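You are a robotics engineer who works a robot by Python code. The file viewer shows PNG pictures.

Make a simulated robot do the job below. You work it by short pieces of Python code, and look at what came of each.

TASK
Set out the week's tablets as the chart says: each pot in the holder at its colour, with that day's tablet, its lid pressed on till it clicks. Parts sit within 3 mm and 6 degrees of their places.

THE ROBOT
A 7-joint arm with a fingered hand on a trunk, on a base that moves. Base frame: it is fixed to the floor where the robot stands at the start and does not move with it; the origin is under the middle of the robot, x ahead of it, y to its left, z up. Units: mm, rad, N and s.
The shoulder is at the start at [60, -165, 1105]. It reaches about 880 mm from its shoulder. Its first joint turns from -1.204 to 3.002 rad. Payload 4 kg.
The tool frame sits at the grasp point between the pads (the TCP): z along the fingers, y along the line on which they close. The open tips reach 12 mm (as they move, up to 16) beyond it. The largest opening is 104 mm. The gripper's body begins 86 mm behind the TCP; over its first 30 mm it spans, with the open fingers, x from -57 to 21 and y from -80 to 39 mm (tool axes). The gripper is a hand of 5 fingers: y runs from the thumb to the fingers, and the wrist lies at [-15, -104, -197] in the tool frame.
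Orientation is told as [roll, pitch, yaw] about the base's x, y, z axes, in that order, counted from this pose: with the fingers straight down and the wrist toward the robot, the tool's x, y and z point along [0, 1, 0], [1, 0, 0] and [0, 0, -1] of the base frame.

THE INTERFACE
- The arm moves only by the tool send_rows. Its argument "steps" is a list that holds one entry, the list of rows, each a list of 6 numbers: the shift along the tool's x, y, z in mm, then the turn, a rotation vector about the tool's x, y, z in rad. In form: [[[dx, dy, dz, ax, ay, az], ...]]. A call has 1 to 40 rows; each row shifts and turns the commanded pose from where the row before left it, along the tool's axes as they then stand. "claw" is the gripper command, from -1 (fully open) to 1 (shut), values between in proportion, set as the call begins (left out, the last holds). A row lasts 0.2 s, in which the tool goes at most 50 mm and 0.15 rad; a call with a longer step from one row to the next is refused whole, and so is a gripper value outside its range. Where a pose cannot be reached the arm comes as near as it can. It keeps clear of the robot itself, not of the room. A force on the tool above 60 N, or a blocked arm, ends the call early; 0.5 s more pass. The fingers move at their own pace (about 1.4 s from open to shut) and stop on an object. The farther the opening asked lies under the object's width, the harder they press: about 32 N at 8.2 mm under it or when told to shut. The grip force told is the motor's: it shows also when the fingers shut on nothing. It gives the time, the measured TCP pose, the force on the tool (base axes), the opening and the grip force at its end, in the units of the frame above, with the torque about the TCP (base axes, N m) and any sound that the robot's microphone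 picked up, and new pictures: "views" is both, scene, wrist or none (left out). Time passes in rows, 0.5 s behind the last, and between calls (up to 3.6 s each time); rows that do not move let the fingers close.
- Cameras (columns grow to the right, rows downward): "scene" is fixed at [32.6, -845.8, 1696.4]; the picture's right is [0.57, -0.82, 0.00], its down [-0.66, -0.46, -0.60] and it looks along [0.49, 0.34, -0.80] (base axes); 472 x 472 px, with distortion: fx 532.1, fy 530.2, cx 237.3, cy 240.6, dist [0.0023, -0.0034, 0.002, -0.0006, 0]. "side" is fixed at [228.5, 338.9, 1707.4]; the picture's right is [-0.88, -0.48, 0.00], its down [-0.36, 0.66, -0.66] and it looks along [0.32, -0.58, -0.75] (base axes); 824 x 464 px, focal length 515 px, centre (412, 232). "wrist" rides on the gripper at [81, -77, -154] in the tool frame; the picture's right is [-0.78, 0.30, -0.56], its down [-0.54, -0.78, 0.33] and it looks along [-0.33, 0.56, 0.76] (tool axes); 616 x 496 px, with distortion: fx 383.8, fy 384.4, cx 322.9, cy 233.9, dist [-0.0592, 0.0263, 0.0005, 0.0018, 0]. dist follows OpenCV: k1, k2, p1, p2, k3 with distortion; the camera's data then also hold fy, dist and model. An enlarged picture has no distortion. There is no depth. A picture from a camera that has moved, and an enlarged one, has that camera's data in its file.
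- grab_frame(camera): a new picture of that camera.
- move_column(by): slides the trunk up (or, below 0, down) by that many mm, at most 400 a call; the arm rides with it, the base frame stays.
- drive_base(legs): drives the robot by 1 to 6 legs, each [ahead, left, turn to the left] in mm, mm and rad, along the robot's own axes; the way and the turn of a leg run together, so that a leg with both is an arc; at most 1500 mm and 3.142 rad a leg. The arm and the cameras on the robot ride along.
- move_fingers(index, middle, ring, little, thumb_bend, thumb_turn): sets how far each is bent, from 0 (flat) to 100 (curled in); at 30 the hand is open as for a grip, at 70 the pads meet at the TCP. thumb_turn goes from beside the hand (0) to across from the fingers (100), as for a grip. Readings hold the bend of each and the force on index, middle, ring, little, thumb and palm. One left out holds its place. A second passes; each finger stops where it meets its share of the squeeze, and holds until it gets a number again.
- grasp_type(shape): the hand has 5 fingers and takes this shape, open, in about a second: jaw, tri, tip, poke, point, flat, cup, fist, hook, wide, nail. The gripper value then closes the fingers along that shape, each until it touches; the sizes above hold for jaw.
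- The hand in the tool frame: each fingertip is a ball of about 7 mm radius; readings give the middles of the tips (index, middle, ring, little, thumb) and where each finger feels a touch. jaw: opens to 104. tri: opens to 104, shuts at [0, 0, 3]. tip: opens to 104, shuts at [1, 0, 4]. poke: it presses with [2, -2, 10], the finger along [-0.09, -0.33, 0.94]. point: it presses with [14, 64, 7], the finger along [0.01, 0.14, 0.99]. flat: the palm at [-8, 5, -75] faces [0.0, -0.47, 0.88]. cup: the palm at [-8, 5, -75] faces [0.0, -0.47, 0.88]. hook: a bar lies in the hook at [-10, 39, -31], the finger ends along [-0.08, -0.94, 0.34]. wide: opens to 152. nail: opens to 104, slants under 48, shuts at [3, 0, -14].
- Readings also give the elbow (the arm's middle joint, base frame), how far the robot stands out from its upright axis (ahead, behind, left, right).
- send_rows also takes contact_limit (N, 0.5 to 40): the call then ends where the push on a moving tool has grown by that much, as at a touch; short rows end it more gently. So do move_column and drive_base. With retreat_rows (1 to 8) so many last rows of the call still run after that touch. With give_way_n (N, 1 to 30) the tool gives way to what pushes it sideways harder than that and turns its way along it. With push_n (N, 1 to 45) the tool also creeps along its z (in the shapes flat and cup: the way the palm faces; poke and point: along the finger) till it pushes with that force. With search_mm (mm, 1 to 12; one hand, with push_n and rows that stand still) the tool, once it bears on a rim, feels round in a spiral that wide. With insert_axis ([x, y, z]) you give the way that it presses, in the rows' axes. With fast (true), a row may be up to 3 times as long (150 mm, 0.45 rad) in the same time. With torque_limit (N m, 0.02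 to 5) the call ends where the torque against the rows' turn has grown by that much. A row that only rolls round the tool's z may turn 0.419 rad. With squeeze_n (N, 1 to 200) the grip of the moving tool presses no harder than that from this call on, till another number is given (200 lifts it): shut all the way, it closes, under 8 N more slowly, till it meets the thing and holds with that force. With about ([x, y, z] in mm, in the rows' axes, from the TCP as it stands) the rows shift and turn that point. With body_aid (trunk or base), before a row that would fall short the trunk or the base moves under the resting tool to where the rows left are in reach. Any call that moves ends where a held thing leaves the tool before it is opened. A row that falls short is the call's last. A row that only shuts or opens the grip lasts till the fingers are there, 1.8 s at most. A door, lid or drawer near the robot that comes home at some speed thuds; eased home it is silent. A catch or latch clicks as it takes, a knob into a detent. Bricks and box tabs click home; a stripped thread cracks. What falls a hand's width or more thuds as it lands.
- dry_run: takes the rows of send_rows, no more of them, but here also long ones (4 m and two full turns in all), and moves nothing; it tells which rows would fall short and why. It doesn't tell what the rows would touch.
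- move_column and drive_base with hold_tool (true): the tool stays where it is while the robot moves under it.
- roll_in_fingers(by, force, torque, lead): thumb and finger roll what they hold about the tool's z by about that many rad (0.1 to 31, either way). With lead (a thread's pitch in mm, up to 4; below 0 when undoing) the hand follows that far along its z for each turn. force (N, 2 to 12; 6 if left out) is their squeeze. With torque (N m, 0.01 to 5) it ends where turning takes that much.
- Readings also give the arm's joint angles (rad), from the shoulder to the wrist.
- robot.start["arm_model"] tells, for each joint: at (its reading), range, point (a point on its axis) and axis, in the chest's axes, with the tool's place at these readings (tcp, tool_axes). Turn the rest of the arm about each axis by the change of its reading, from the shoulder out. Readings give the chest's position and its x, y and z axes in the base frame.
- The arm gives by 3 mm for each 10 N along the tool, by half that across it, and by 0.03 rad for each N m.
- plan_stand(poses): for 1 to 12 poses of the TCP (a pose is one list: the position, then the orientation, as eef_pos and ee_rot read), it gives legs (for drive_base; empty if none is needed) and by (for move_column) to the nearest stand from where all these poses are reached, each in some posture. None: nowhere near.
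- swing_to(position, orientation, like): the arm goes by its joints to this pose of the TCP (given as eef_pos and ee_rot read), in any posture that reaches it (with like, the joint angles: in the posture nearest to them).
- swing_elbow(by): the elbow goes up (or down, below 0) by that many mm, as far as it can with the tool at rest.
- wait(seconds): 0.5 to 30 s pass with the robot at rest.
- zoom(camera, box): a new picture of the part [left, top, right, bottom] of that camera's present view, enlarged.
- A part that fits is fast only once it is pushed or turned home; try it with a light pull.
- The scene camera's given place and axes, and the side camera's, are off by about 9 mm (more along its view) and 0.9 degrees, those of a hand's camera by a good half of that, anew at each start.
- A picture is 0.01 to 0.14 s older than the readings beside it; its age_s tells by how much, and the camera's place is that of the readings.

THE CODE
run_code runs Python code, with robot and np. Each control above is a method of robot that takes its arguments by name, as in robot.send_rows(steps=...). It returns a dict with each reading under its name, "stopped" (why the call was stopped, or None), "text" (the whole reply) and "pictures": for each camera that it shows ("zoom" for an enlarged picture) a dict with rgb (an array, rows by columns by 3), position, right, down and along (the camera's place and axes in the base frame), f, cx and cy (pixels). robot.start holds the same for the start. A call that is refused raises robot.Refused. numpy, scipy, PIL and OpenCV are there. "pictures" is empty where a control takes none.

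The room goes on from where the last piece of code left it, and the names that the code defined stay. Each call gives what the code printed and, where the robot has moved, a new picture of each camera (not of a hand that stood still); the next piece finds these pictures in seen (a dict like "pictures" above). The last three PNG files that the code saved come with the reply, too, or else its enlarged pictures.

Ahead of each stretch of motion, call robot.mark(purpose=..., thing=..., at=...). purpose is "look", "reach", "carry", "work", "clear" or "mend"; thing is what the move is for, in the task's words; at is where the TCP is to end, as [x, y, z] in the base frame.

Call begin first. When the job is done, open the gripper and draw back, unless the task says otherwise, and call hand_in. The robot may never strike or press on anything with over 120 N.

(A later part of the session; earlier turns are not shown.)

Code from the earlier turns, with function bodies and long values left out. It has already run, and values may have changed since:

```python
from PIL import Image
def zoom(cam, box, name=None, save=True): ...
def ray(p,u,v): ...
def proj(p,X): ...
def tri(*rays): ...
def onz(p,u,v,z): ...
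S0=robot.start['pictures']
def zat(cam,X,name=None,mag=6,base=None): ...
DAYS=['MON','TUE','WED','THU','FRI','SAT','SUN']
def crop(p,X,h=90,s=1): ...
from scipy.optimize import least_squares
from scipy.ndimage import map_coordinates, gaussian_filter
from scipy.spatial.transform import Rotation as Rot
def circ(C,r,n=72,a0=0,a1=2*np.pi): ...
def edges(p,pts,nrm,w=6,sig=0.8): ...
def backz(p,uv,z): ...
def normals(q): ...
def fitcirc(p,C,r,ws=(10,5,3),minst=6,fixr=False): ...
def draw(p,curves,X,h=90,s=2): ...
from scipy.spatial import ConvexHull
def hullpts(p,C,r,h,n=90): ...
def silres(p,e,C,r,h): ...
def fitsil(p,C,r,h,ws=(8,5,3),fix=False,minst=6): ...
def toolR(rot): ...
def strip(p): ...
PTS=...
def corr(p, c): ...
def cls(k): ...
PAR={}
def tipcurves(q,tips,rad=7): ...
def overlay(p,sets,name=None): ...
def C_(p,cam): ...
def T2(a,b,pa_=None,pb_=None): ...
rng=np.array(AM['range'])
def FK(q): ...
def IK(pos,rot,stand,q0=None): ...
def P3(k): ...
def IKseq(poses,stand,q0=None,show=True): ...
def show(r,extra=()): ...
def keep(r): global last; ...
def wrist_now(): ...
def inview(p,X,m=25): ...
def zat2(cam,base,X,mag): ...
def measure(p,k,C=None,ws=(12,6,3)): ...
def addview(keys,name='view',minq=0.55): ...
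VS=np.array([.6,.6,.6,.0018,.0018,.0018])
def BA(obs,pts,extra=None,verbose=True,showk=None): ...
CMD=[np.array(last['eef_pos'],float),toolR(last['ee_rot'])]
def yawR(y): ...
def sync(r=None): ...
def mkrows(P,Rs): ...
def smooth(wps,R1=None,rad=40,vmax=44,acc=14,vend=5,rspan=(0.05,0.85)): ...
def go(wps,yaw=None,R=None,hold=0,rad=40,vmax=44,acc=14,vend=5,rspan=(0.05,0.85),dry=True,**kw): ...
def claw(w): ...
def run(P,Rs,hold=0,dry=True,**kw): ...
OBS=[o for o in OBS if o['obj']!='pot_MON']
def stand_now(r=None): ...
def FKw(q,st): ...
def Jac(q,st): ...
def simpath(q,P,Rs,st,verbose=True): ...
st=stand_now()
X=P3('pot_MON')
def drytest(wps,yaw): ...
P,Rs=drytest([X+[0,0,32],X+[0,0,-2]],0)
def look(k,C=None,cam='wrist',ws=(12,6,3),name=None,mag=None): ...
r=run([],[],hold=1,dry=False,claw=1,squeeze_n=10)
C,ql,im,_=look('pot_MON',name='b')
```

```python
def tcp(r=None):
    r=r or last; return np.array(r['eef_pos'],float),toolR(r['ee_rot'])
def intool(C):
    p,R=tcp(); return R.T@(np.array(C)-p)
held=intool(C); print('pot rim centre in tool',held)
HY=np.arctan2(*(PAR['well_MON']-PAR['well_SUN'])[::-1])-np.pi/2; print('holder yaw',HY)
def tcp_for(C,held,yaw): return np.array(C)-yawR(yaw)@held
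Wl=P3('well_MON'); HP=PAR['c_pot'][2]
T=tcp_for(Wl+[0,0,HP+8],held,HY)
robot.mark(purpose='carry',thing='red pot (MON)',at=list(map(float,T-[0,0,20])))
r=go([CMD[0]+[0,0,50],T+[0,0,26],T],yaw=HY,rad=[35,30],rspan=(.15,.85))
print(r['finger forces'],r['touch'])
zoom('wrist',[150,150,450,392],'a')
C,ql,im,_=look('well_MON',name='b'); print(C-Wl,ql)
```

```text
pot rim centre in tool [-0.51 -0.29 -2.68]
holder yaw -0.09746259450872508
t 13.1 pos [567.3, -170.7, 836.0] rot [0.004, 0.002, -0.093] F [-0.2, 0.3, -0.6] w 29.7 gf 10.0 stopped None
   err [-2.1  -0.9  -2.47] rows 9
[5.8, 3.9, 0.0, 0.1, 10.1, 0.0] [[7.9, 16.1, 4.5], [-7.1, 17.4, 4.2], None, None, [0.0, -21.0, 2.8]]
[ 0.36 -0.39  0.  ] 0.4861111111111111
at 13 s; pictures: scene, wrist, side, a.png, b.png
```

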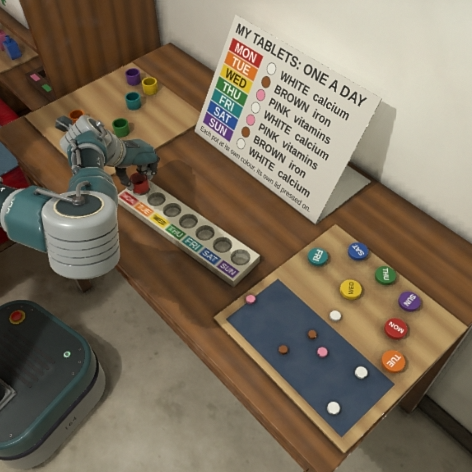

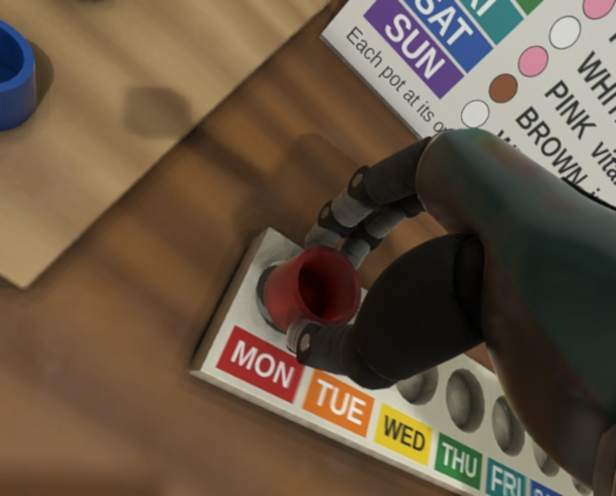

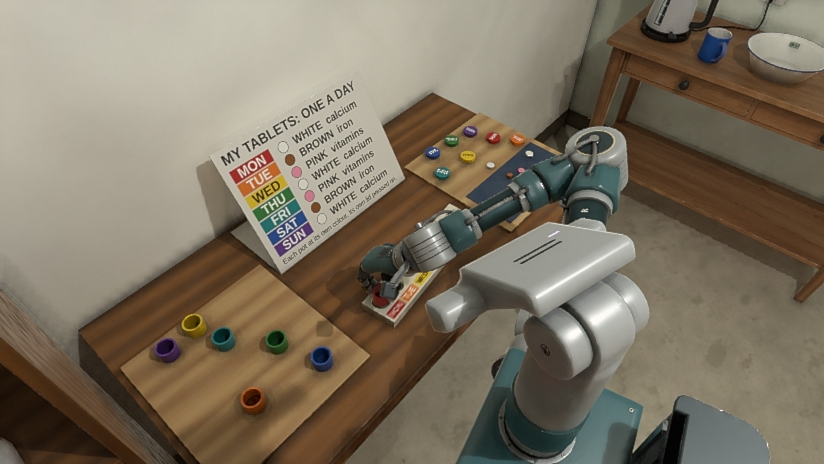

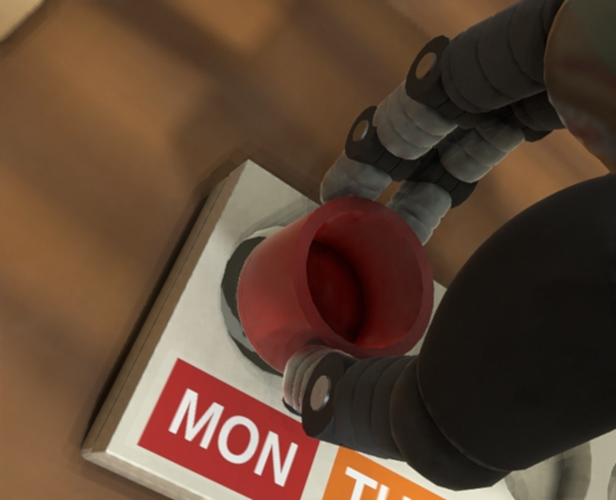

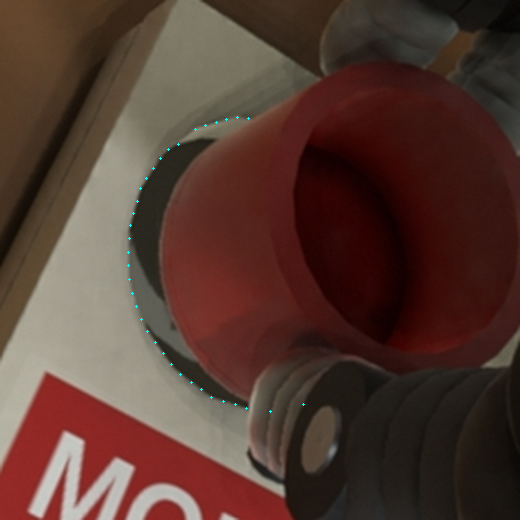

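```python
def objR(t): return Rot.from_rotvec([t[0],t[1],0]).as_matrix()
def contour(q,C,t,r,h,rin=None,n=70):
    """3D points in the object's frame (origin top centre) with image normals"""
    R=objR(t); a=np.linspace(0,2*np.pi,120,endpoint=False)
    L=np.r_[np.c_[r*np.cos(a),r*np.sin(a),0*a],np.c_[r*np.cos(a),r*np.sin(a),0*a-h]]
    uv=proj(q,L@R.T+C); hv=ConvexHull(uv).vertices; hv=np.r_[hv,hv[:1]]
    S=np.r_[0,np.cumsum(np.linalg.norm(np.diff(uv[hv],axis=0),axis=1))]; s=np.linspace(0,S[-1],n,endpoint=False)
    Lp=np.c_[[np.interp(s,S,L[hv,j]) for j in range(3)]].T
    N=normals(proj(q,Lp@R.T+C))
    if rin:
        a=np.linspace(0,2*np.pi,50,endpoint=False); Li=np.c_[rin*np.cos(a),rin*np.sin(a),0*a]
        Lp=np.r_[Lp,Li]; N=np.r_[N,normals(proj(q,Li@R.T+C))]
    return Lp,N
def track(C0,dims,marks,cams=('wrist','scene','side'),name=None,sdC=(2,2,1.5),sdt=0.06,wmm=(2.4,1.6,1.0,0.7)):
    """fit a held cylinder (top centre C0) and the wrist view's pose; marks: list of (centre, radius) of known level circles"""
    r,h,rin=dims; C0=np.array(C0,float); V=[]
    W=wrist_now() if 'wrist' in cams else None
    for cam in cams:
        base=W if cam=='wrist' else S0[cam]
        p=zat2(cam,base,C0-[0,0,h*0.7],2.6 if cam=='wrist' else 6); V.append([cam,C_(p,cam),True,[m for m in marks if cam=='wrist' and inview(C_(p,cam),m[0],0)]])
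    if W is not None:
        rest=[m for m in marks if not any(m is mm for mm in V[0][3]) and inview(C_(W,'wrist'),m[0],20)]
        for m in rest[:4]: V.append(['wrist',C_(zat2('wrist',W,m[0],3),'wrist'),False,[m]])
    for v in V: v[1]['_sm']=gaussian_filter(v[1]['rgb'].astype(float),(1,1,0))
    x=np.zeros(11); pri=np.r_[sdC,sdt,sdt,VS*1.3]
    for wm in wmm:
        T=[]
        for cam,q0,obj,ms in V:
            q=corr(q0,x[5:]) if cam=='wrist' else q0; H,Wd=q['rgb'].shape[:2]
            items=[]
            if obj: items.append((None,)+contour(q,C0+x[:3],x[3:5],r,h,rin))
            for mc,mr in ms:
                Lp=circ(mc,mr,60); items.append((mc,Lp,normals(proj(q,Lp))))
            for mc,Lp,N in items:
                Xw=Lp@objR(x[3:5]).T+C0+x[:3] if mc is None else Lp
                sc_=q['f']/np.dot(Xw.mean(0)-q['position'],q['along'])
                e,stg=edges(q,proj(q,Xw),N,max(wm*sc_,2.5))
                ok=(stg>5)&(e[:,0]>2)&(e[:,1]>2)&(e[:,0]<Wd-2)&(e[:,1]<H-2)&(np.abs(((e-proj(q,Xw))*N).sum(1))<max(wm*sc_,2.5)-0.8)
                T.append((cam,strip(q0),mc is None,Lp[ok],N[ok],e[ok],sc_,q0,len(ok)))
        def f(x,split=False):
            out=[]
            for cam,q0,obj,Lp,N,e,sc_,_,_ in T:
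                q=corr(q0,x[5:]) if cam=='wrist' else q0
                Xw=Lp@objR(x[3:5]).T+C0+x[:3] if obj else Lp
                out.append(((proj(q,Xw)-e)*N).sum(1)/sc_ if len(Lp) else np.zeros(0))
            return out if split else np.concatenate(out)
        fs=0.12+0.12*wm
        def g(x):
            rr=f(x); return np.r_[np.sign(rr)*np.sqrt(np.log1p((rr/fs)**2))*fs/0.45,x/pri]
        s=least_squares(g,x,x_scale=pri); x=s.x
    sp=f(x,True); C=C0+x[:3]; R=objR(x[3:5]); sd=np.sqrt(np.diag(np.linalg.inv(s.jac.T@s.jac)))
    info=[(t[0],'obj' if t[2] else 'mark',round(float((np.abs(rr)<0.3).sum()/t[8]),2)) for t,rr in zip(T,sp)]
    if name:
        M=Image.new('RGB',(400*len(cams),400))
        for i,v in enumerate(V[:len(cams)]):
            cur=[t[5][np.abs(rr)<0.3] for t,rr in zip(T,sp) if t[7] is v[1]]
            im=draw(v[1],cur,C-[0,0,h*.7],h=200,s=1) if v[0]=='wrist' else draw(v[1],cur,C-[0,0,h*.7],h=100,s=2)
            M.paste(im,(400*i,0))
        M.save(name+'.png')
    return dict(top=C,bot=C-R[:,2]*h,tilt=x[3:5],view=x[5:],info=info,sd=sd)
POT=(PAR['c_pot'][1],HP,PAR['rin'][0]); RW=PAR['c_well'][1]
p_,R_=tcp()
o=track(p_+R_@held,POT,[(P3('well_'+d),RW) for d in ('MON','THU','FRI')],name='a')
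print(o); print('bottom - well',o['bot']-Wl,'tilt deg',np.degrees(o['tilt']))
```

```text
{'top': array([ 567.55, -170.8 ,  840.39]), 'bot': array([ 567.48, -171.19,  811.18]), 'tilt': array([-0.01,  0.  ]), 'view': array([-0.31, -0.01, -0.1 , -0.  , -0.  , -0.  ]), 'info': [('wrist', 'obj', 0.68), ('wrist', 'mark', 0.45), ('scene', 'obj', 0.68), ('side', 'obj', 0.57), ('wrist', 'mark', 0.98), ('wrist', 'mark', 0.72)], 'sd': array([0.09, 0.07, 0.1 , 0.  , 0.01, 0.29, 0.31, 0.32, 0.  , 0.  , 0.  ])}
bottom - well [-1.58 -0.91  7.25] tilt deg [-0.76  0.14]
at 13 s; pictures: a.png
```

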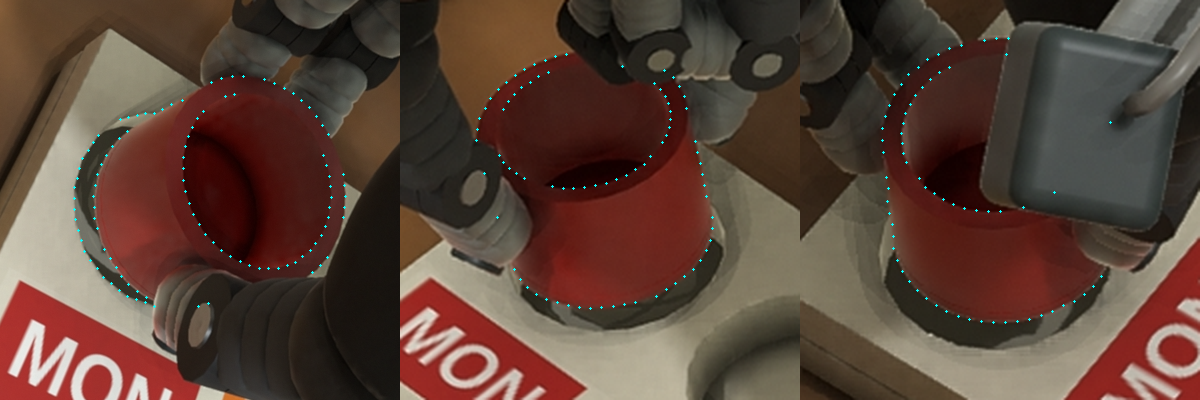

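```python
def lower(dxy,dz,steps=None,limit=5,R=None,**kw):
    p0=CMD[0].copy(); R=CMD[1] if R is None else R
    zs=[]; z=0
    for s_ in (steps or [1.5,2.5,4]):
        z+=s_
        if z<dz-1: zs.append(z)
    while zs[-1]+5<dz-0.5: zs.append(zs[-1]+5)
    zs.append(dz)
    P=[p0+np.r_[dxy,-z] for z in zs]
    r=run(P,[R]*len(P),contact_limit=limit,**kw); show(r); print('   err',np.array(r['eef_pos'])-P[-1],r['finger forces']); return r
d=Wl-o['bot']
r=lower(d[:2],-d[2]+11.8+0.7)
p_,R_=tcp()
o=track(p_+R_@held+[0,0,1],POT,[(P3('well_'+d),RW) for d in ('MON','THU','FRI')],name='a')
print(o['info']); print('bottom - well',o['bot']-Wl,'tilt deg',np.degrees(o['tilt']))
```

```text
t 14.9 pos [570.3, -170.3, 818.8] rot [0.003, 0.002, -0.093] F [0.2, -1.4, 0.9] w 31.3 gf 9.8 stopped None
   err [-0.68 -1.42  0.08] [7.1, 4.7, 0.1, 0.0, 10.8, 0.0]
[('wrist', 'obj', 0.41), ('wrist', 'mark', 0.33), ('scene', 'obj', 0.24), ('side', 'obj', 0.18), ('wrist', 'mark', 0.9), ('wrist', 'mark', 0.38)]
bottom - well [ 2.85 -1.89 -8.12] tilt deg [-6.47 -6.26]
at 15 s; pictures: scene, wrist, side, a.png
```

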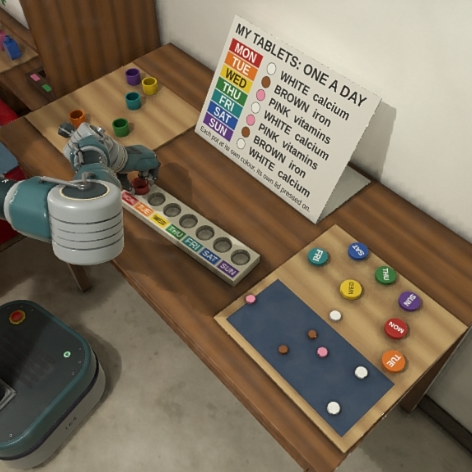

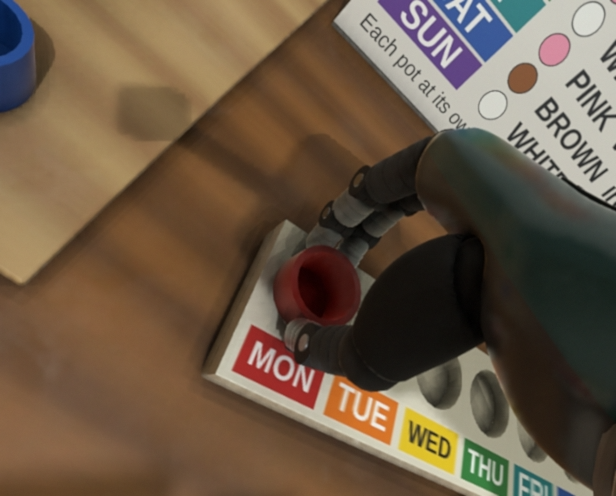

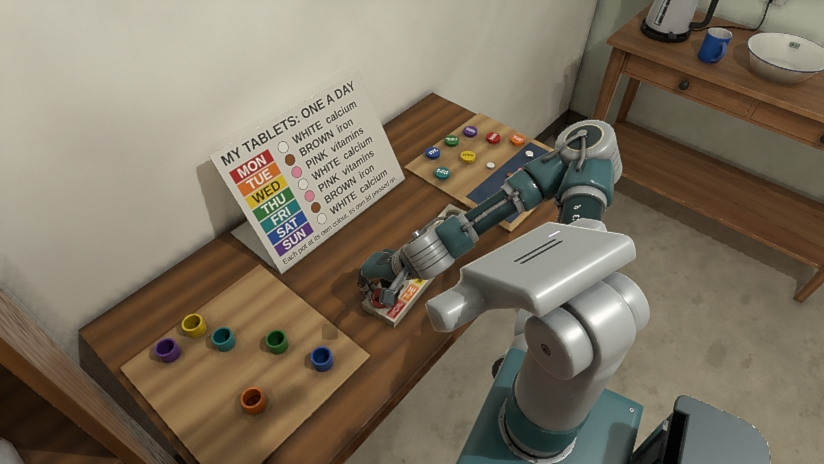

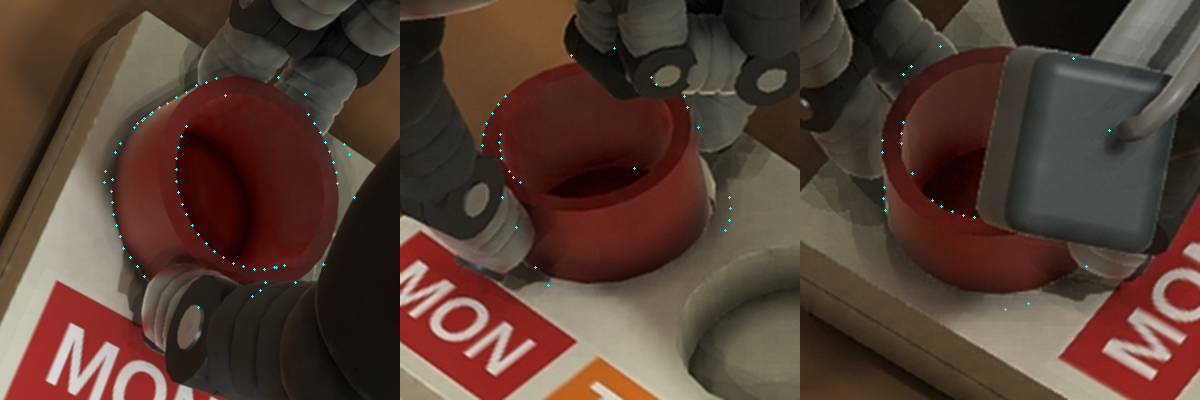

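```python
POTIN=(POT[0],17.2,POT[2])
o=track(Wl+[0,0,17.4],POTIN,[(P3('well_'+d),RW) for d in ('THU','FRI')],name='a')
print(o['info']); print('top - well',o['top']-Wl,'tilt deg',np.degrees(o['tilt']))
st=stand_now()
def solve_near(pos,R,q,st):
    return simpath(q,[pos]*8,[R]*8,st,False)[-1]
def simseq(q,poses,st,show_=True):
    worst=[]
    for name,pos,yaw in poses:
        p0,R0_,_=FKw(q,st); y0=np.arctan2(R0_[1,1],R0_[0,1]); n=int(np.linalg.norm(pos-p0)/25)+2
        A=np.linspace(0,1,n)[1:]
        Q=simpath(q,[p0+(pos-p0)*a for a in A],[yawR(y0+(yaw-y0)*a) for a in A],st,False); q=Q[-1]
        mar=np.minimum(Q-rng[:,0],rng[:,1]-Q).min(0); el=FKw(q,st)[2][3]
        if show_: print(name,q,'mar',mar.min().round(2),mar.argmin()+1,'dq',np.abs(np.diff(Q,axis=0)).max().round(2),'elb',el.round(0),'err',np.linalg.norm(FKw(q,st)[0]-pos).round(1))
    return q
PY={'TUE':.15,'WED':.5,'THU':0.0,'FRI':.15,'SAT':-.05,'SUN':.3}
seq=[]
for d in DAYS[1:]:
    seq+= [('pot'+d,P3('pot_'+d),PY[d]),('well'+d,P3('well_'+d)+[0,0,16],HY)]
tgt=P3('pot_TUE')+[0,0,110]
for q0 in ([1.17,0.64,-1.39,2.06,0.68,-1.35,1.12],[0.9,0.45,-1.3,2.06,0.3,-1.6,1.1]):
    q=solve_near(tgt,yawR(.15),np.array(q0),st); print('start',q,FKw(q,st)[2][3])
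    qs=solve_near(CMD[0]+[0,0,110],CMD[1],np.array(last['joint angles']),st)
    print(np.array([FKw(qs+(q-qs)*a,st)[0] for a in np.linspace(0,1,9)]).round(0).T)
    simseq(q,seq,st)
```

```text
[('wrist', 'obj', 0.58), ('scene', 'obj', 0.27), ('side', 'obj', 0.44), ('wrist', 'mark', 0.88), ('wrist', 'mark', 0.4)]
top - well [ 0.76 -0.07 15.99] tilt deg [-0.58 -1.57]
start [ 1.36  0.49 -1.27  2.01  0.86 -1.64  1.23] [ 515.98 -207.43 1045.82]
[[ 571.  576.  587.  603.  623.  641.  653.  658.  662.]
 [-169. -188. -181. -148.  -97.  -35.   30.   87.  130.]
 [ 929.  914.  894.  878.  872.  876.  890.  909.  928.]]
potTUE [ 1.18  0.51 -1.42  1.98  0.63 -1.48  1.28] mar 0.37 6 dq 0.05 elb [ 497. -213.  991.] err 0.0
wellTUE [ 1.04  1.64 -1.38  2.3   0.78 -0.89  1.07] mar 0.18 4 dq 0.08 elb [ 211. -406. 1110.] err 0.0
potWED [ 1.31  0.4  -1.35  1.09  1.18 -0.92  0.21] mar 0.21 4 dq 0.13 elb [ 522. -181. 1025.] err 0.0
wellWED [ 1.03  1.74 -1.4   2.21  0.89 -0.75  0.91] mar 0.3 4 dq 0.12 elb [ 182. -404. 1127.] err 0.0
potTHU [ 1.18  0.77 -1.37  1.97  0.68 -1.36  1.22] mar 0.27 4 dq 0.08 elb [ 452. -288. 1010.] err 0.0
wellTHU [ 1.01  1.81 -1.4   2.11  1.05 -0.63  0.71] mar 0.31 4 dq 0.08 elb [ 162. -401. 1139.] err 0.0
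potFRI [ 1.25  0.54 -1.36  1.54  0.79 -1.17  0.91] mar 0.38 4 dq 0.08 elb [ 499. -224. 1012.] err 0.0
wellFRI [ 1.    1.85 -1.41  1.98  1.26 -0.54  0.45] mar 0.44 4 dq 0.09 elb [ 152. -398. 1147.] err 0.0
potSAT [ 1.12  0.9  -1.4   2.32  0.59 -1.53  1.44] mar 0.14 4 dq 0.13 elb [ 417. -319. 1008.] err 0.0
wellSAT [ 0.99  1.86 -1.41  1.83  1.53 -0.5   0.14] mar 0.15 4 dq 0.15 elb [ 149. -397. 1150.] err 0.0
potSUN [ 1.3   0.22 -1.33  1.02  0.93 -1.01  0.56] mar 0.54 4 dq 0.12 elb [ 537. -122. 1019.] err 0.0
wellSUN [ 1.02  1.85 -1.45  1.67  1.8  -0.51 -0.18] mar 0.6 4 dq 0.11 elb [ 150. -398. 1146.] err 0.0
start [ 1.13  0.39 -1.01  2.01  0.69 -1.81  1.05] [ 506.41 -178.34  975.78]
[[ 571.  576.  585.  599.  619.  639.  655.  662.  662.]
 [-169. -195. -196. -171. -125.  -65.    3.   70.  130.]
 [ 929.  913.  891.  871.  859.  860.  875.  899.  928.]]
potTUE [ 0.94  0.44 -1.14  1.98  0.49 -1.6   1.08] mar 0.19 6 dq 0.05 elb [ 471. -195.  926.] err 0.0
wellTUE [ 0.58  1.65 -0.94  2.3   0.77 -0.87  1.11] mar 0.18 4 dq 0.09 elb [ 215. -406. 1121.] err 0.0
potWED [ 1.16  0.35 -1.03  1.09  0.97 -1.06  0.12] mar 0.21 4 dq 0.13 elb [ 514. -165.  982.] err 0.0
wellWED [ 0.55  1.77 -0.98  2.21  0.86 -0.67  1.01] mar 0.3 4 dq 0.12 elb [ 194. -402. 1155.] err 0.0
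potTHU [ 0.9   0.68 -1.01  1.97  0.56 -1.5   1.02] mar 0.27 4 dq 0.1 elb [ 432. -267.  941.] err 0.0
wellTHU [ 0.51  1.86 -1.    2.11  1.   -0.5   0.85] mar 0.31 4 dq 0.09 elb [ 182. -396. 1180.] err 0.0
potFRI [ 1.02  0.46 -1.01  1.54  0.63 -1.32  0.73] mar 0.38 4 dq 0.09 elb [ 483. -201.  949.] err 0.0
wellFRI [ 0.44  1.91 -1.01  1.98  1.26 -0.36  0.58] mar 0.44 4 dq 0.09 elb [ 180. -392. 1198.] err 0.0
potSAT [ 0.78  0.81 -1.03  2.32  0.5  -1.66  1.22] mar 0.14 4 dq 0.14 elb [ 392. -301.  937.] err 0.0
wellSAT [ 0.4   1.93 -1.02  1.83  1.71 -0.29  0.12] mar 0.15 4 dq 0.25 elb [ 181. -390. 1205.] err 0.0
potSUN [ 1.12  0.14 -0.94  1.02  0.66 -1.16  0.4 ] mar 0.54 4 dq 0.18 elb [522. -99. 969.] err 0.0
wellSUN [ 0.53  1.89 -1.12  1.67  2.06 -0.36 -0.31] mar 0.55 2 dq 0.16 elb [ 174. -394. 1187.] err 0.0
at 15 s; pictures: a.png
```

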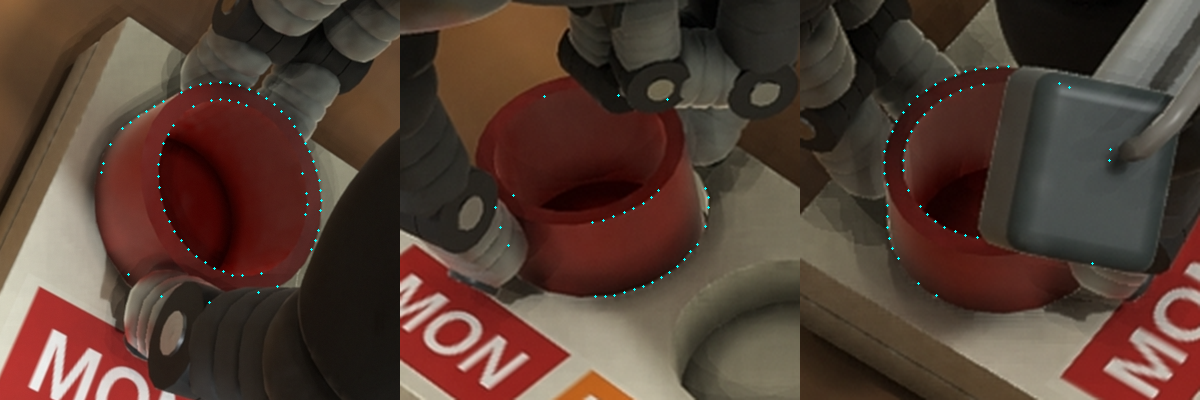

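```python
robot.mark(purpose='clear',thing='red pot (MON)',at=[571,-169,940])
r=run([],[],hold=1,dry=False,claw=claw(60)); show(r)
r=go([CMD[0]+[0,0,122]],vend=10)
tgt=P3('pot_TUE')+[0,0,105]
qs=np.array(last['joint angles']); st=stand_now()
for q0 in ([1.36,0.49,-1.27,2.01,0.86,-1.64,1.23],[1.6,0.6,-1.5,2.01,1.0,-1.45,1.4]):
    q=solve_near(tgt,yawR(.15),np.array(q0),st); print('end',q,FKw(q,st)[2][3])
    for a_ in np.linspace(0,1,9):
        p,R,pts=FKw(qs+(q-qs)*a_,st); print(p.round(0),'tilt',np.degrees(np.arccos(-R[2,2])).round(0),'cam',(p+R@[81,-77,-154]).round(0),'elb',pts[3].round(0))
for cam in ('scene','side'):
    C,ql,im,_=look('pot_MON',Wl+[0,0,17.4],cam=cam,name='v_'+cam); print(cam,C-Wl,ql)
```

```text
t 16.6 pos [570.2, -169.9, 818.5] rot [0.003, 0.002, -0.093] F [-0.6, -0.9, 0.3] w 61.4 gf 0.0 stopped None
t 18.3 pos [569.1, -169.5, 940.1] rot [0.004, 0.002, -0.093] F [0.1, 0.9, 0.1] w 61.5 gf 0.0 stopped None
   err [-1.88 -0.62 -0.62] rows 6
end [ 1.35  0.49 -1.28  2.02  0.85 -1.63  1.24] [ 515.1  -207.87 1043.02]
code28:10: RuntimeWarning: invalid value encountered in arccos
  p,R,pts=FKw(qs+(q-qs)*a_,st); print(p.round(0),'tilt',np.degrees(np.arccos(-R[2,2])).round(0),'cam',(p+R@[81,-77,-154]).round(0),'elb',pts[3].round(0))
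[ 569. -164.  941.] tilt nan cam [ 499.  -77. 1095.] elb [ 243. -403. 1138.]
[ 575. -184.  925.] tilt 6.0 cam [ 518. -104. 1088.] elb [ 229. -405. 1090.]
[ 586. -178.  905.] tilt 12.0 cam [ 537. -112. 1076.] elb [ 237. -399. 1040.]
[ 603. -147.  887.] tilt 17.0 cam [ 558.  -97. 1065.] elb [ 264. -384.  997.]
[623. -97. 878.] tilt 21.0 cam [ 580.  -60. 1059.] elb [ 308. -361.  966.]
[640. -36. 880.] tilt 21.0 cam [ 595.   -4. 1062.] elb [ 363. -331.  955.]
[652.  28. 890.] tilt 18.0 cam [ 600.   64. 1070.] elb [ 421. -295.  964.]
[658.  86. 906.] tilt 11.0 cam [ 591.  135. 1077.] elb [ 474. -253.  995.]
[662. 130. 923.] tilt nan cam [ 574.  199. 1077.] elb [ 515. -208. 1043.]
end [ 1.59  0.52 -1.54  2.02  0.97 -1.46  1.37] [ 516.55 -217.61 1111.04]
[ 569. -164.  941.] tilt nan cam [ 499.  -77. 1095.] elb [ 243. -403. 1138.]
[ 576. -178.  926.] tilt 7.0 cam [ 518. -102. 1091.] elb [ 230. -405. 1092.]
[ 588. -163.  907.] tilt 15.0 cam [ 538. -107. 1082.] elb [ 240. -399. 1044.]
[ 607. -123.  893.] tilt 22.0 cam [ 560.  -87. 1074.] elb [ 272. -385. 1004.]
[626. -65. 889.] tilt 26.0 cam [ 580.  -45. 1073.] elb [ 321. -363.  981.]
[640.  -0. 894.] tilt 26.0 cam [ 593.   15. 1078.] elb [ 379. -334.  980.]
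[647.  60. 904.] tilt 22.0 cam [ 594.   83. 1085.] elb [ 437. -300. 1003.]
[652. 107. 913.] tilt 13.0 cam [ 585.  148. 1087.] elb [ 486. -260. 1048.]
[662. 130. 923.] tilt nan cam [ 574.  199. 1077.] elb [ 517. -218. 1111.]
scene [ 0.38  1.62 17.4 ] 1.0
side [ 0.15  0.34 17.4 ] 1.0
at 18 s; pictures: scene, wrist, side, v_scene.png, v_side.png
```

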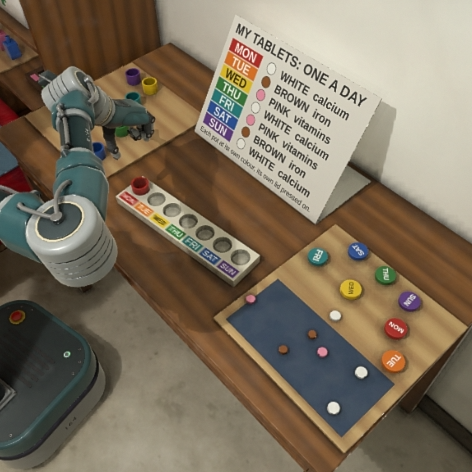

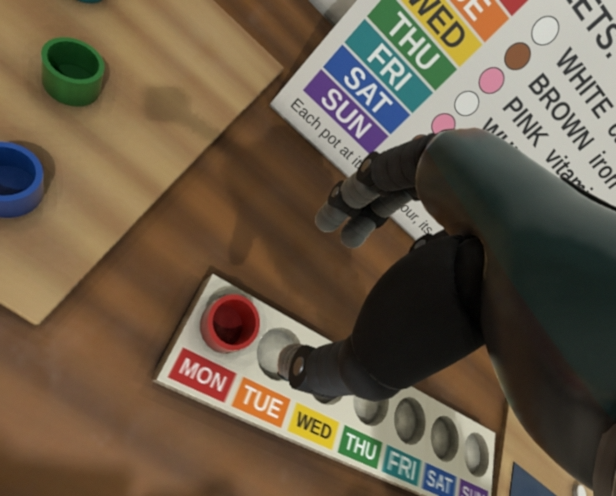

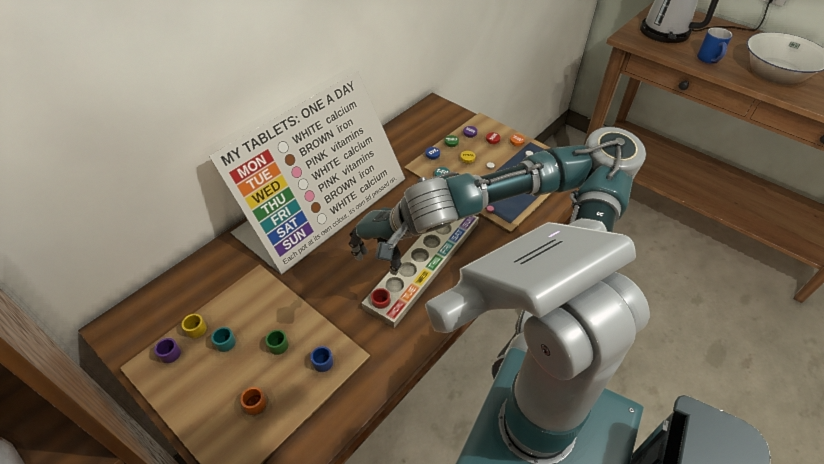

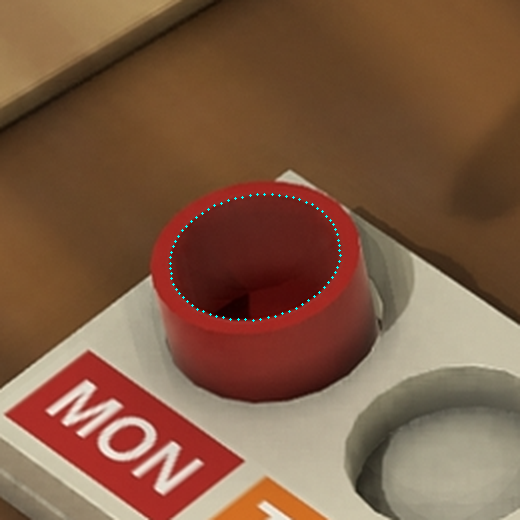

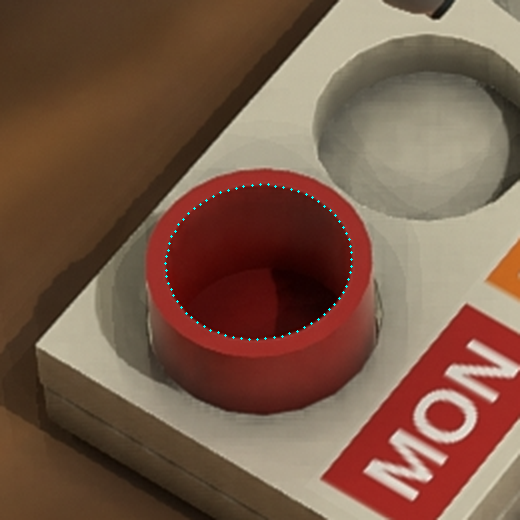

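```python
addview(['well_FRI','well_SAT','pot_THU'])
SEAT={'MON':Wl+[-0.2,0.88,18.35]}
X=P3('pot_TUE')
robot.mark(purpose='reach',thing='orange pot (TUE)',at=list(map(float,X-[0,0,2.5])))
r=keep(robot.swing_to(position=list(map(float,tgt)),orientation=[0,0,0.15],like=[1.35,0.49,-1.28,2.02,0.85,-1.63,1.24])); print(r['text'])
CMD[0]=tgt.copy(); CMD[1]=yawR(.15)
addview(['pot_TUE','pot_SUN','pot_WED','pot_FRI','pot_THU','pot_SAT'],'view2')
```

```text
well_FRI [1.11 0.58] 0.97
well_SAT [1.21 0.5 ] 1.0
pot_THU [0.52 0.35] 1.0
clock: 22.9
eef_pos: [660.3, 131.2, 922.6]
ee_rot: [0.003, -0.001, 0.151]
ft_force: [0.1, -0.3, -0.4]
wrist_torque: [0.01, -0.01, 0.0]
gripper_width: 61.5
grip_force: 0.2
shape: tri
bend: [47.0, 47.0, 95.0, 96.0, 46.0, 100.0]
finger forces: [0.1, 0.0, 0.0, 0.0, 0.0, 0.0]
fingertips: [[9.1, 37.3, 3.9], [-8.0, 36.8, 4.3], [-25.0, -6.9, -57.1], [-36.2, -7.5, -61.8], [-0.5, -37.9, 2.2]]
joint angles: [1.326, 0.473, -1.248, 2.023, 0.827, -1.663, 1.229]
elbow: [514.3, -205.2, 1033.8]
trunk travel left (down, up): [-600.0, 310.0]
robot x, y, heading: [147.2, 101.0, -0.004]
stands out: [580.0, 240.0, 240.0, 374.0]
chest position: [154.8, 97.1, 1104.8]
chest axes: [[1.0, 0.0, -0.0027], [0.0, 1.0, 0.0017], [0.0027, -0.0017, 1.0]]
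pot_TUE [ 0.52 -1.23] 1.0
pot_SUN [ 1.63 -1.56] 1.0
pot_WED [-4.4  -2.34] 0.21
pot_FRI [ 1.03 -1.95] 0.69
pot_THU [1.15 2.23] 0.03
pot_SAT not in view
at 23 s; pictures: scene, wrist, side, view.png, view2.png
```

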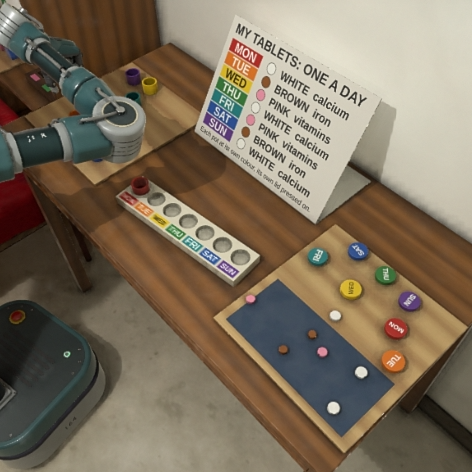

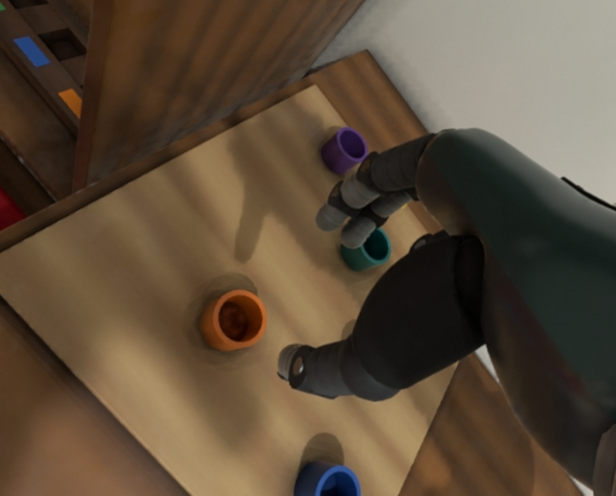

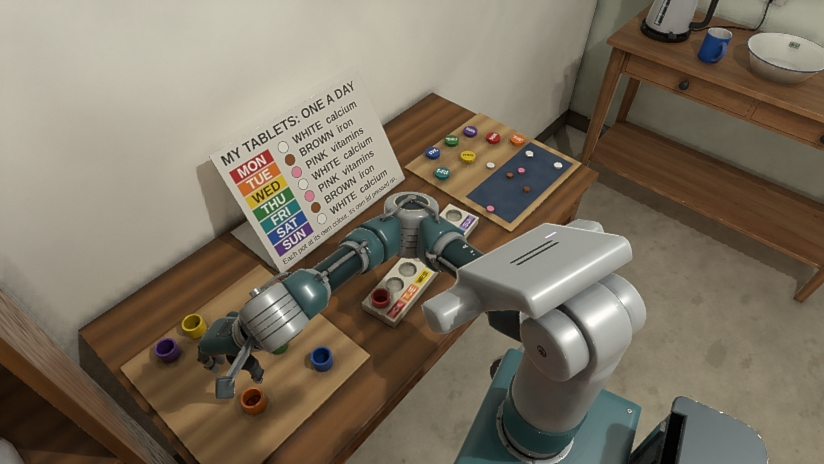

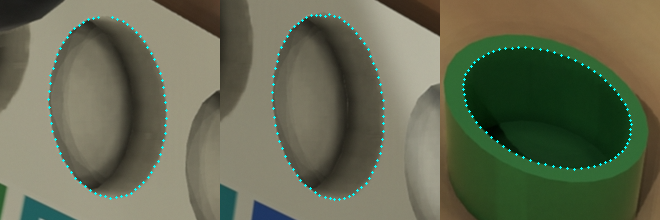

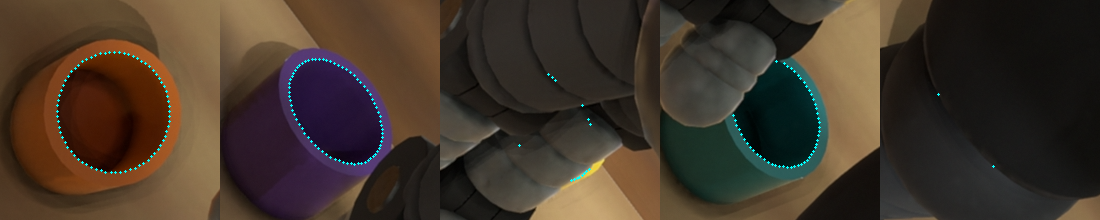

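```python
BA(OBS,PTS,showk=['well_MON','well_SUN','pot_TUE','pot_SUN','lid_TUE'])
COL=dict(zip(DAYS,['red','orange','yellow','green','teal','blue','purple']))
HP=30.0; POT=(PAR['c_pot'][1],29.3,PAR['rin'][0]); RW=PAR['c_well'][1]
def L(x): return [round(float(v),1) for v in x]
def grab_pot(d):
    """the hand hovers 20 mm over the pot"""
    global held
    k='pot_'+d; X=P3(k)
    C,ql,im,_=look(k,name='a'); print('hover: pot',C-X,ql)
    if ql<0.55 or np.linalg.norm(C-X)>4: raise RuntimeError('pot not where expected')
    p,R=tcp(); dxy=(C-p)[:2]-(R@np.array([0,-0.8,0]))[:2]
    r=go([np.r_[CMD[0][:2]+dxy,X[2]-2.0]],acc=8,vend=4)
    r=run([],[],hold=1,dry=False,claw=1,squeeze_n=10); show(r,['finger forces','touch'])
    C,ql,im,_=look(k,ws=(8,5,3)); held=intool(C); print('held',held,ql)
    if not(26<r['gripper_width']<36) or ql<0.45: raise RuntimeError('grip unclear')
def marks_for(d):
    i=DAYS.index(d); m=[(P3('well_'+d),RW)]
    m+=[(SEAT[x],POT[2]) for x in DAYS[max(0,i-2):i] if x in SEAT]
    m+=[(P3('well_'+x),RW) for x in DAYS[i+3:i+5]]
    return m
def carry_pot(d):
    global o
    Wl=P3('well_'+d); T=tcp_for(Wl+[0,0,HP+7],held,HY)
    robot.mark(purpose='carry',thing='%s pot (%s)'%(COL[d],d),at=L(T-[0,0,19]))
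    a_=np.r_[CMD[0][:2],872]; b_=np.r_[T[:2],874]
    r=go([a_,b_,T],yaw=HY,rad=[26,24],rspan=(.12,.85))
    p_,R_=tcp(); o=track(p_+R_@held,POT,marks_for(d),name='b')
    print(o['info']); print('bottom - well',o['bot']-Wl,'tilt deg',np.degrees(o['tilt']),'view',o['view'][:3],'sd',o['sd'][:3])
d='TUE'; X=P3('pot_'+d)
r=go([X+[0,0,20]],yaw=PY[d])
grab_pot(d); carry_pot(d)
```

```text
cost 100.9
scene [-5.57 -2.27 -8.88] [0.09, -0.99, 0.41] [1.31 1.08 1.44]
side [ 4.32  0.   -8.19] [0.15, 0.34, 0.05] [1.09 1.22 1.29]
wrist [-0.44  6.61  3.54] [-1.14, -0.01, -0.02] [0.47 0.51 1.08]
well_MON [568.94, -170.31] [0.68 0.64]
well_SUN [539.71, -468.71] [0.71 0.77]
pot_TUE [661.61, 129.79] [0.86 0.69]
pot_SUN [875.72, 130.09] [0.99 0.8 ]
lid_TUE [509.83, -826.89] [0.95 1.11]
c_well [804.36, 20.71, 0.0] [  0.95   0.03 316.23]
c_pot [818.92, 19.84, 29.17] [0.95 0.05 0.13]
c_lid [803.38, 20.3, 9.22] [0.99 0.07 0.18]
c_tabW [796.85, 10.31, 6.14] [1.   0.09 0.26]
c_tabB [798.42, 7.82, 7.58] [0.99 0.1  0.33]
c_tabP [797.44, 8.89, 5.95] [1.   0.11 0.37]
rin [16.32] [0.03]
v1 [ 0.19  0.19 -0.78] [-0.09, 0.1, -0.01] [0.43 0.46 0.36]
v0 [-0.23 -0.24  0.86] [0.09, -0.01, 0.0] [0.5  0.48 0.42]
v2 [ 0.36  0.09 -0.43] [0.0, 0.03, 0.02] [0.39 0.38 0.35]
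v3 [ 0.02 -0.27  0.69] [0.01, -0.0, -0.04] [0.4  0.39 0.37]
v4 [ 0.45  0.45 -0.55] [-0.08, 0.0, 0.04] [0.44 0.45 0.3 ]
v5 [-0.47 -0.02  0.09] [0.01, -0.08, -0.03] [0.47 0.46 0.43]
t 24.3 pos [660.4, 130.1, 839.6] rot [0.003, -0.001, 0.149] F [0.1, 0.6, 0.4] w 61.5 gf 0.0 stopped None
   err [-1.21  0.31  0.68] rows 5
hover: pot [-0.77  1.35  0.  ] 0.9861111111111112
t 25.5 pos [660.9, 132.6, 817.1] rot [0.003, -0.001, 0.151] F [0.5, 0.3, 0.7] w 61.5 gf 0.0 stopped None
   err [-1.94  1.64  0.18] rows 4
t 27.4 pos [660.9, 132.3, 817.2] rot [0.003, -0.001, 0.151] F [0.5, 0.9, 0.1] w 32.4 gf 6.9 stopped None
   finger forces [3.7, 3.0, 0.1, 0.0, 5.8, 0.0]
   touch [[7.1, 15.6, 3.9], [-6.8, 17.2, 2.6], None, None, [-1.2, -21.4, 2.5]]
held [-2.26  1.3  -1.73] 0.9722222222222222
t 30.5 pos [562.7, -217.4, 838.7] rot [0.002, 0.002, -0.093] F [1.1, -0.7, -1.0] w 31.5 gf 6.6 stopped None
   err [-0.31  0.24 -0.93] rows 13
[('wrist', 'obj', 0.71), ('wrist', 'mark', 0.38), ('wrist', 'mark', 1.0), ('scene', 'obj', 0.68), ('side', 'obj', 0.54), ('wrist', 'mark', 0.93), ('wrist', 'mark', 0.68)]
bottom - well [-2.61  2.15  6.4 ] tilt deg [0.48 0.3 ] view [-0.08 -0.39 -0.03] sd [0.09 0.07 0.09]
at 31 s; pictures: scene, wrist, side, a.png, b.png
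```

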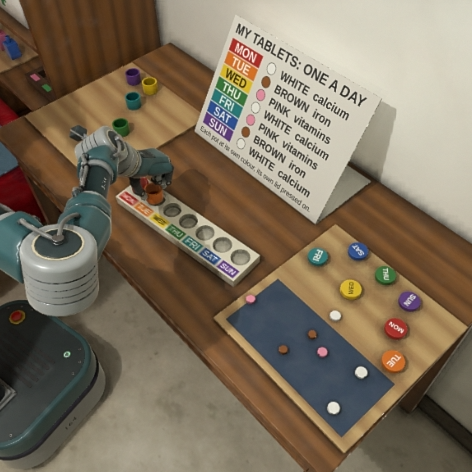

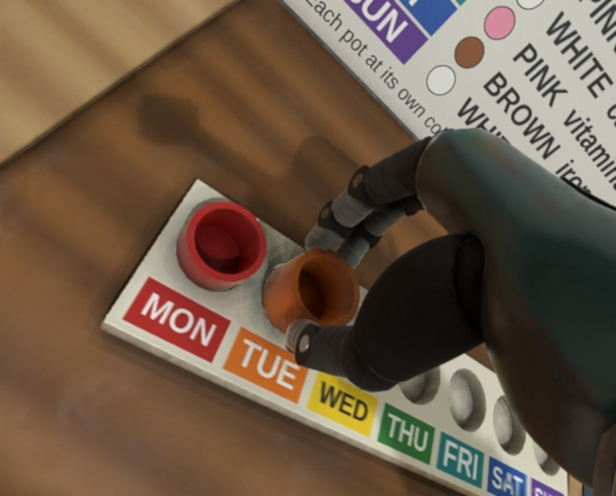

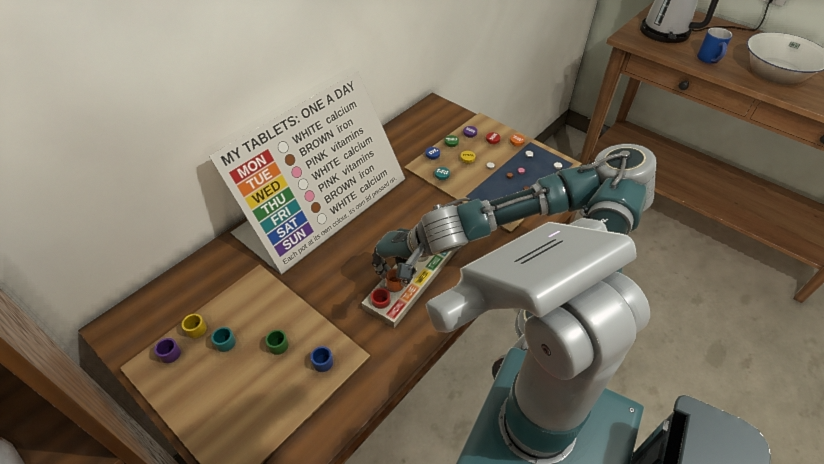

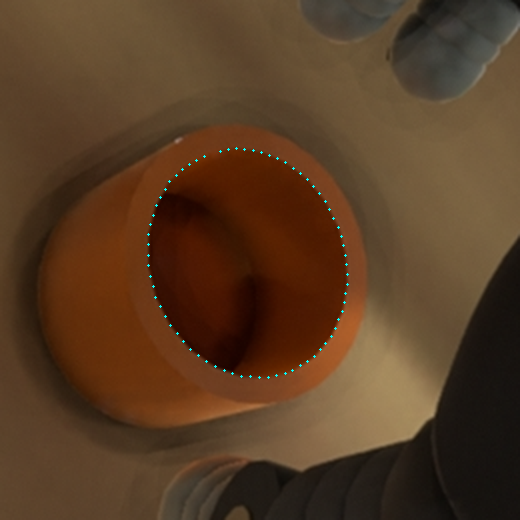

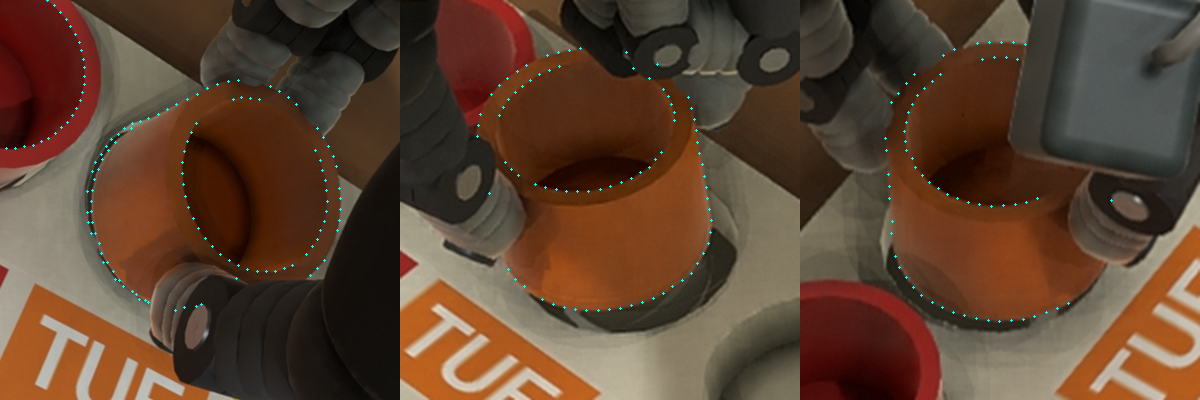

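```python
print('top in tool',intool(o['top']))
def seat_pot(d):
    Wl=P3('well_'+d); dd=Wl-o['bot']
    if np.linalg.norm(dd[:2])>4.5 or not(3<-dd[2]<11) or np.abs(o['tilt']).max()>0.06: raise RuntimeError('offset odd')
    z0=last['eef_pos'][2]; dz=-dd[2]+11.8+0.3
    r=lower(dd[:2],dz,steps=[1,2.5,4])
    sunk=z0-r['eef_pos'][2]; print('sunk',round(sunk,1),'of',round(dz,1))
    if sunk<dz-3.5 or abs(r['ft_force'][2])>7: raise RuntimeError('not down')
def measure_seat(d,name=None):
    Wl=P3('well_'+d); rays=[]; qs=[]; ims=[]
    for cam in ('scene','side','wrist'):
        X=Wl+[0,0,18.2]
        if cam=='wrist' and not inview(C_(wrist_now(),'wrist'),X): continue
        C,ql,im,(p,e)=look('pot_'+d,X,cam=cam,ws=(6,4,3)); qs.append((cam,round(ql,2)))
        if ql>0.6 and cam!='wrist': o_=C_(p,cam)['position']; rays.append((o_,(C-o_)/np.linalg.norm(C-o_)))
    if len(rays)==2: S,er=tri(*rays); print(d,'seat',S-Wl,er,qs); SEAT[d]=S
    elif len(rays)==1:
        o_,dv=rays[0]; S=o_+dv*(Wl[2]+18.2-o_[2])/dv[2]; print(d,'seat (one view)',S-Wl,qs); SEAT[d]=S
    else: print(d,'seat not seen',qs)
def leave_to_pot(dprev,d):
    robot.mark(purpose='clear',thing='%s pot (%s)'%(COL[dprev],dprev),at=L(CMD[0]+[0,0,45]))
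    r=run([],[],hold=1,dry=False,claw=claw(60))
    X=P3('pot_'+d)
    robot.mark(purpose='reach',thing='%s pot (%s)'%(COL[d],d),at=L(X-[0,0,2]))
    r=go([np.r_[CMD[0][:2],866],np.r_[X[:2],866],X+[0,0,20]],yaw=PY[d],rad=[26,24],rspan=(.12,.85))
    measure_seat(dprev)
seat_pot('TUE'); leave_to_pot('TUE','WED')
```

```text
top in tool [-0.8  -1.01 -1.35]
t 32.0 pos [564.5, -219.4, 821.4] rot [0.002, 0.002, -0.093] F [-0.2, 0.4, 0.7] w 31.5 gf 7.3 stopped None
   err [-1.12  0.39  0.27] [3.8, 2.8, 0.0, 0.0, 5.9, 0.0]
sunk 17.3 of 18.5
t 37.0 pos [871.6, 64.1, 840.2] rot [-0.001, -0.001, 0.503] F [1.0, 0.3, 0.4] w 59.7 gf 0.1 stopped None
   err [1.3  0.08 1.28] rows 14
TUE seat [-0.65 -0.29 18.3 ] [0.0, 0.0] [('scene', np.float64(1.0)), ('side', np.float64(1.0))]
at 37 s; pictures: scene, wrist, side, 243_zoom.png, 244_zoom.png
```

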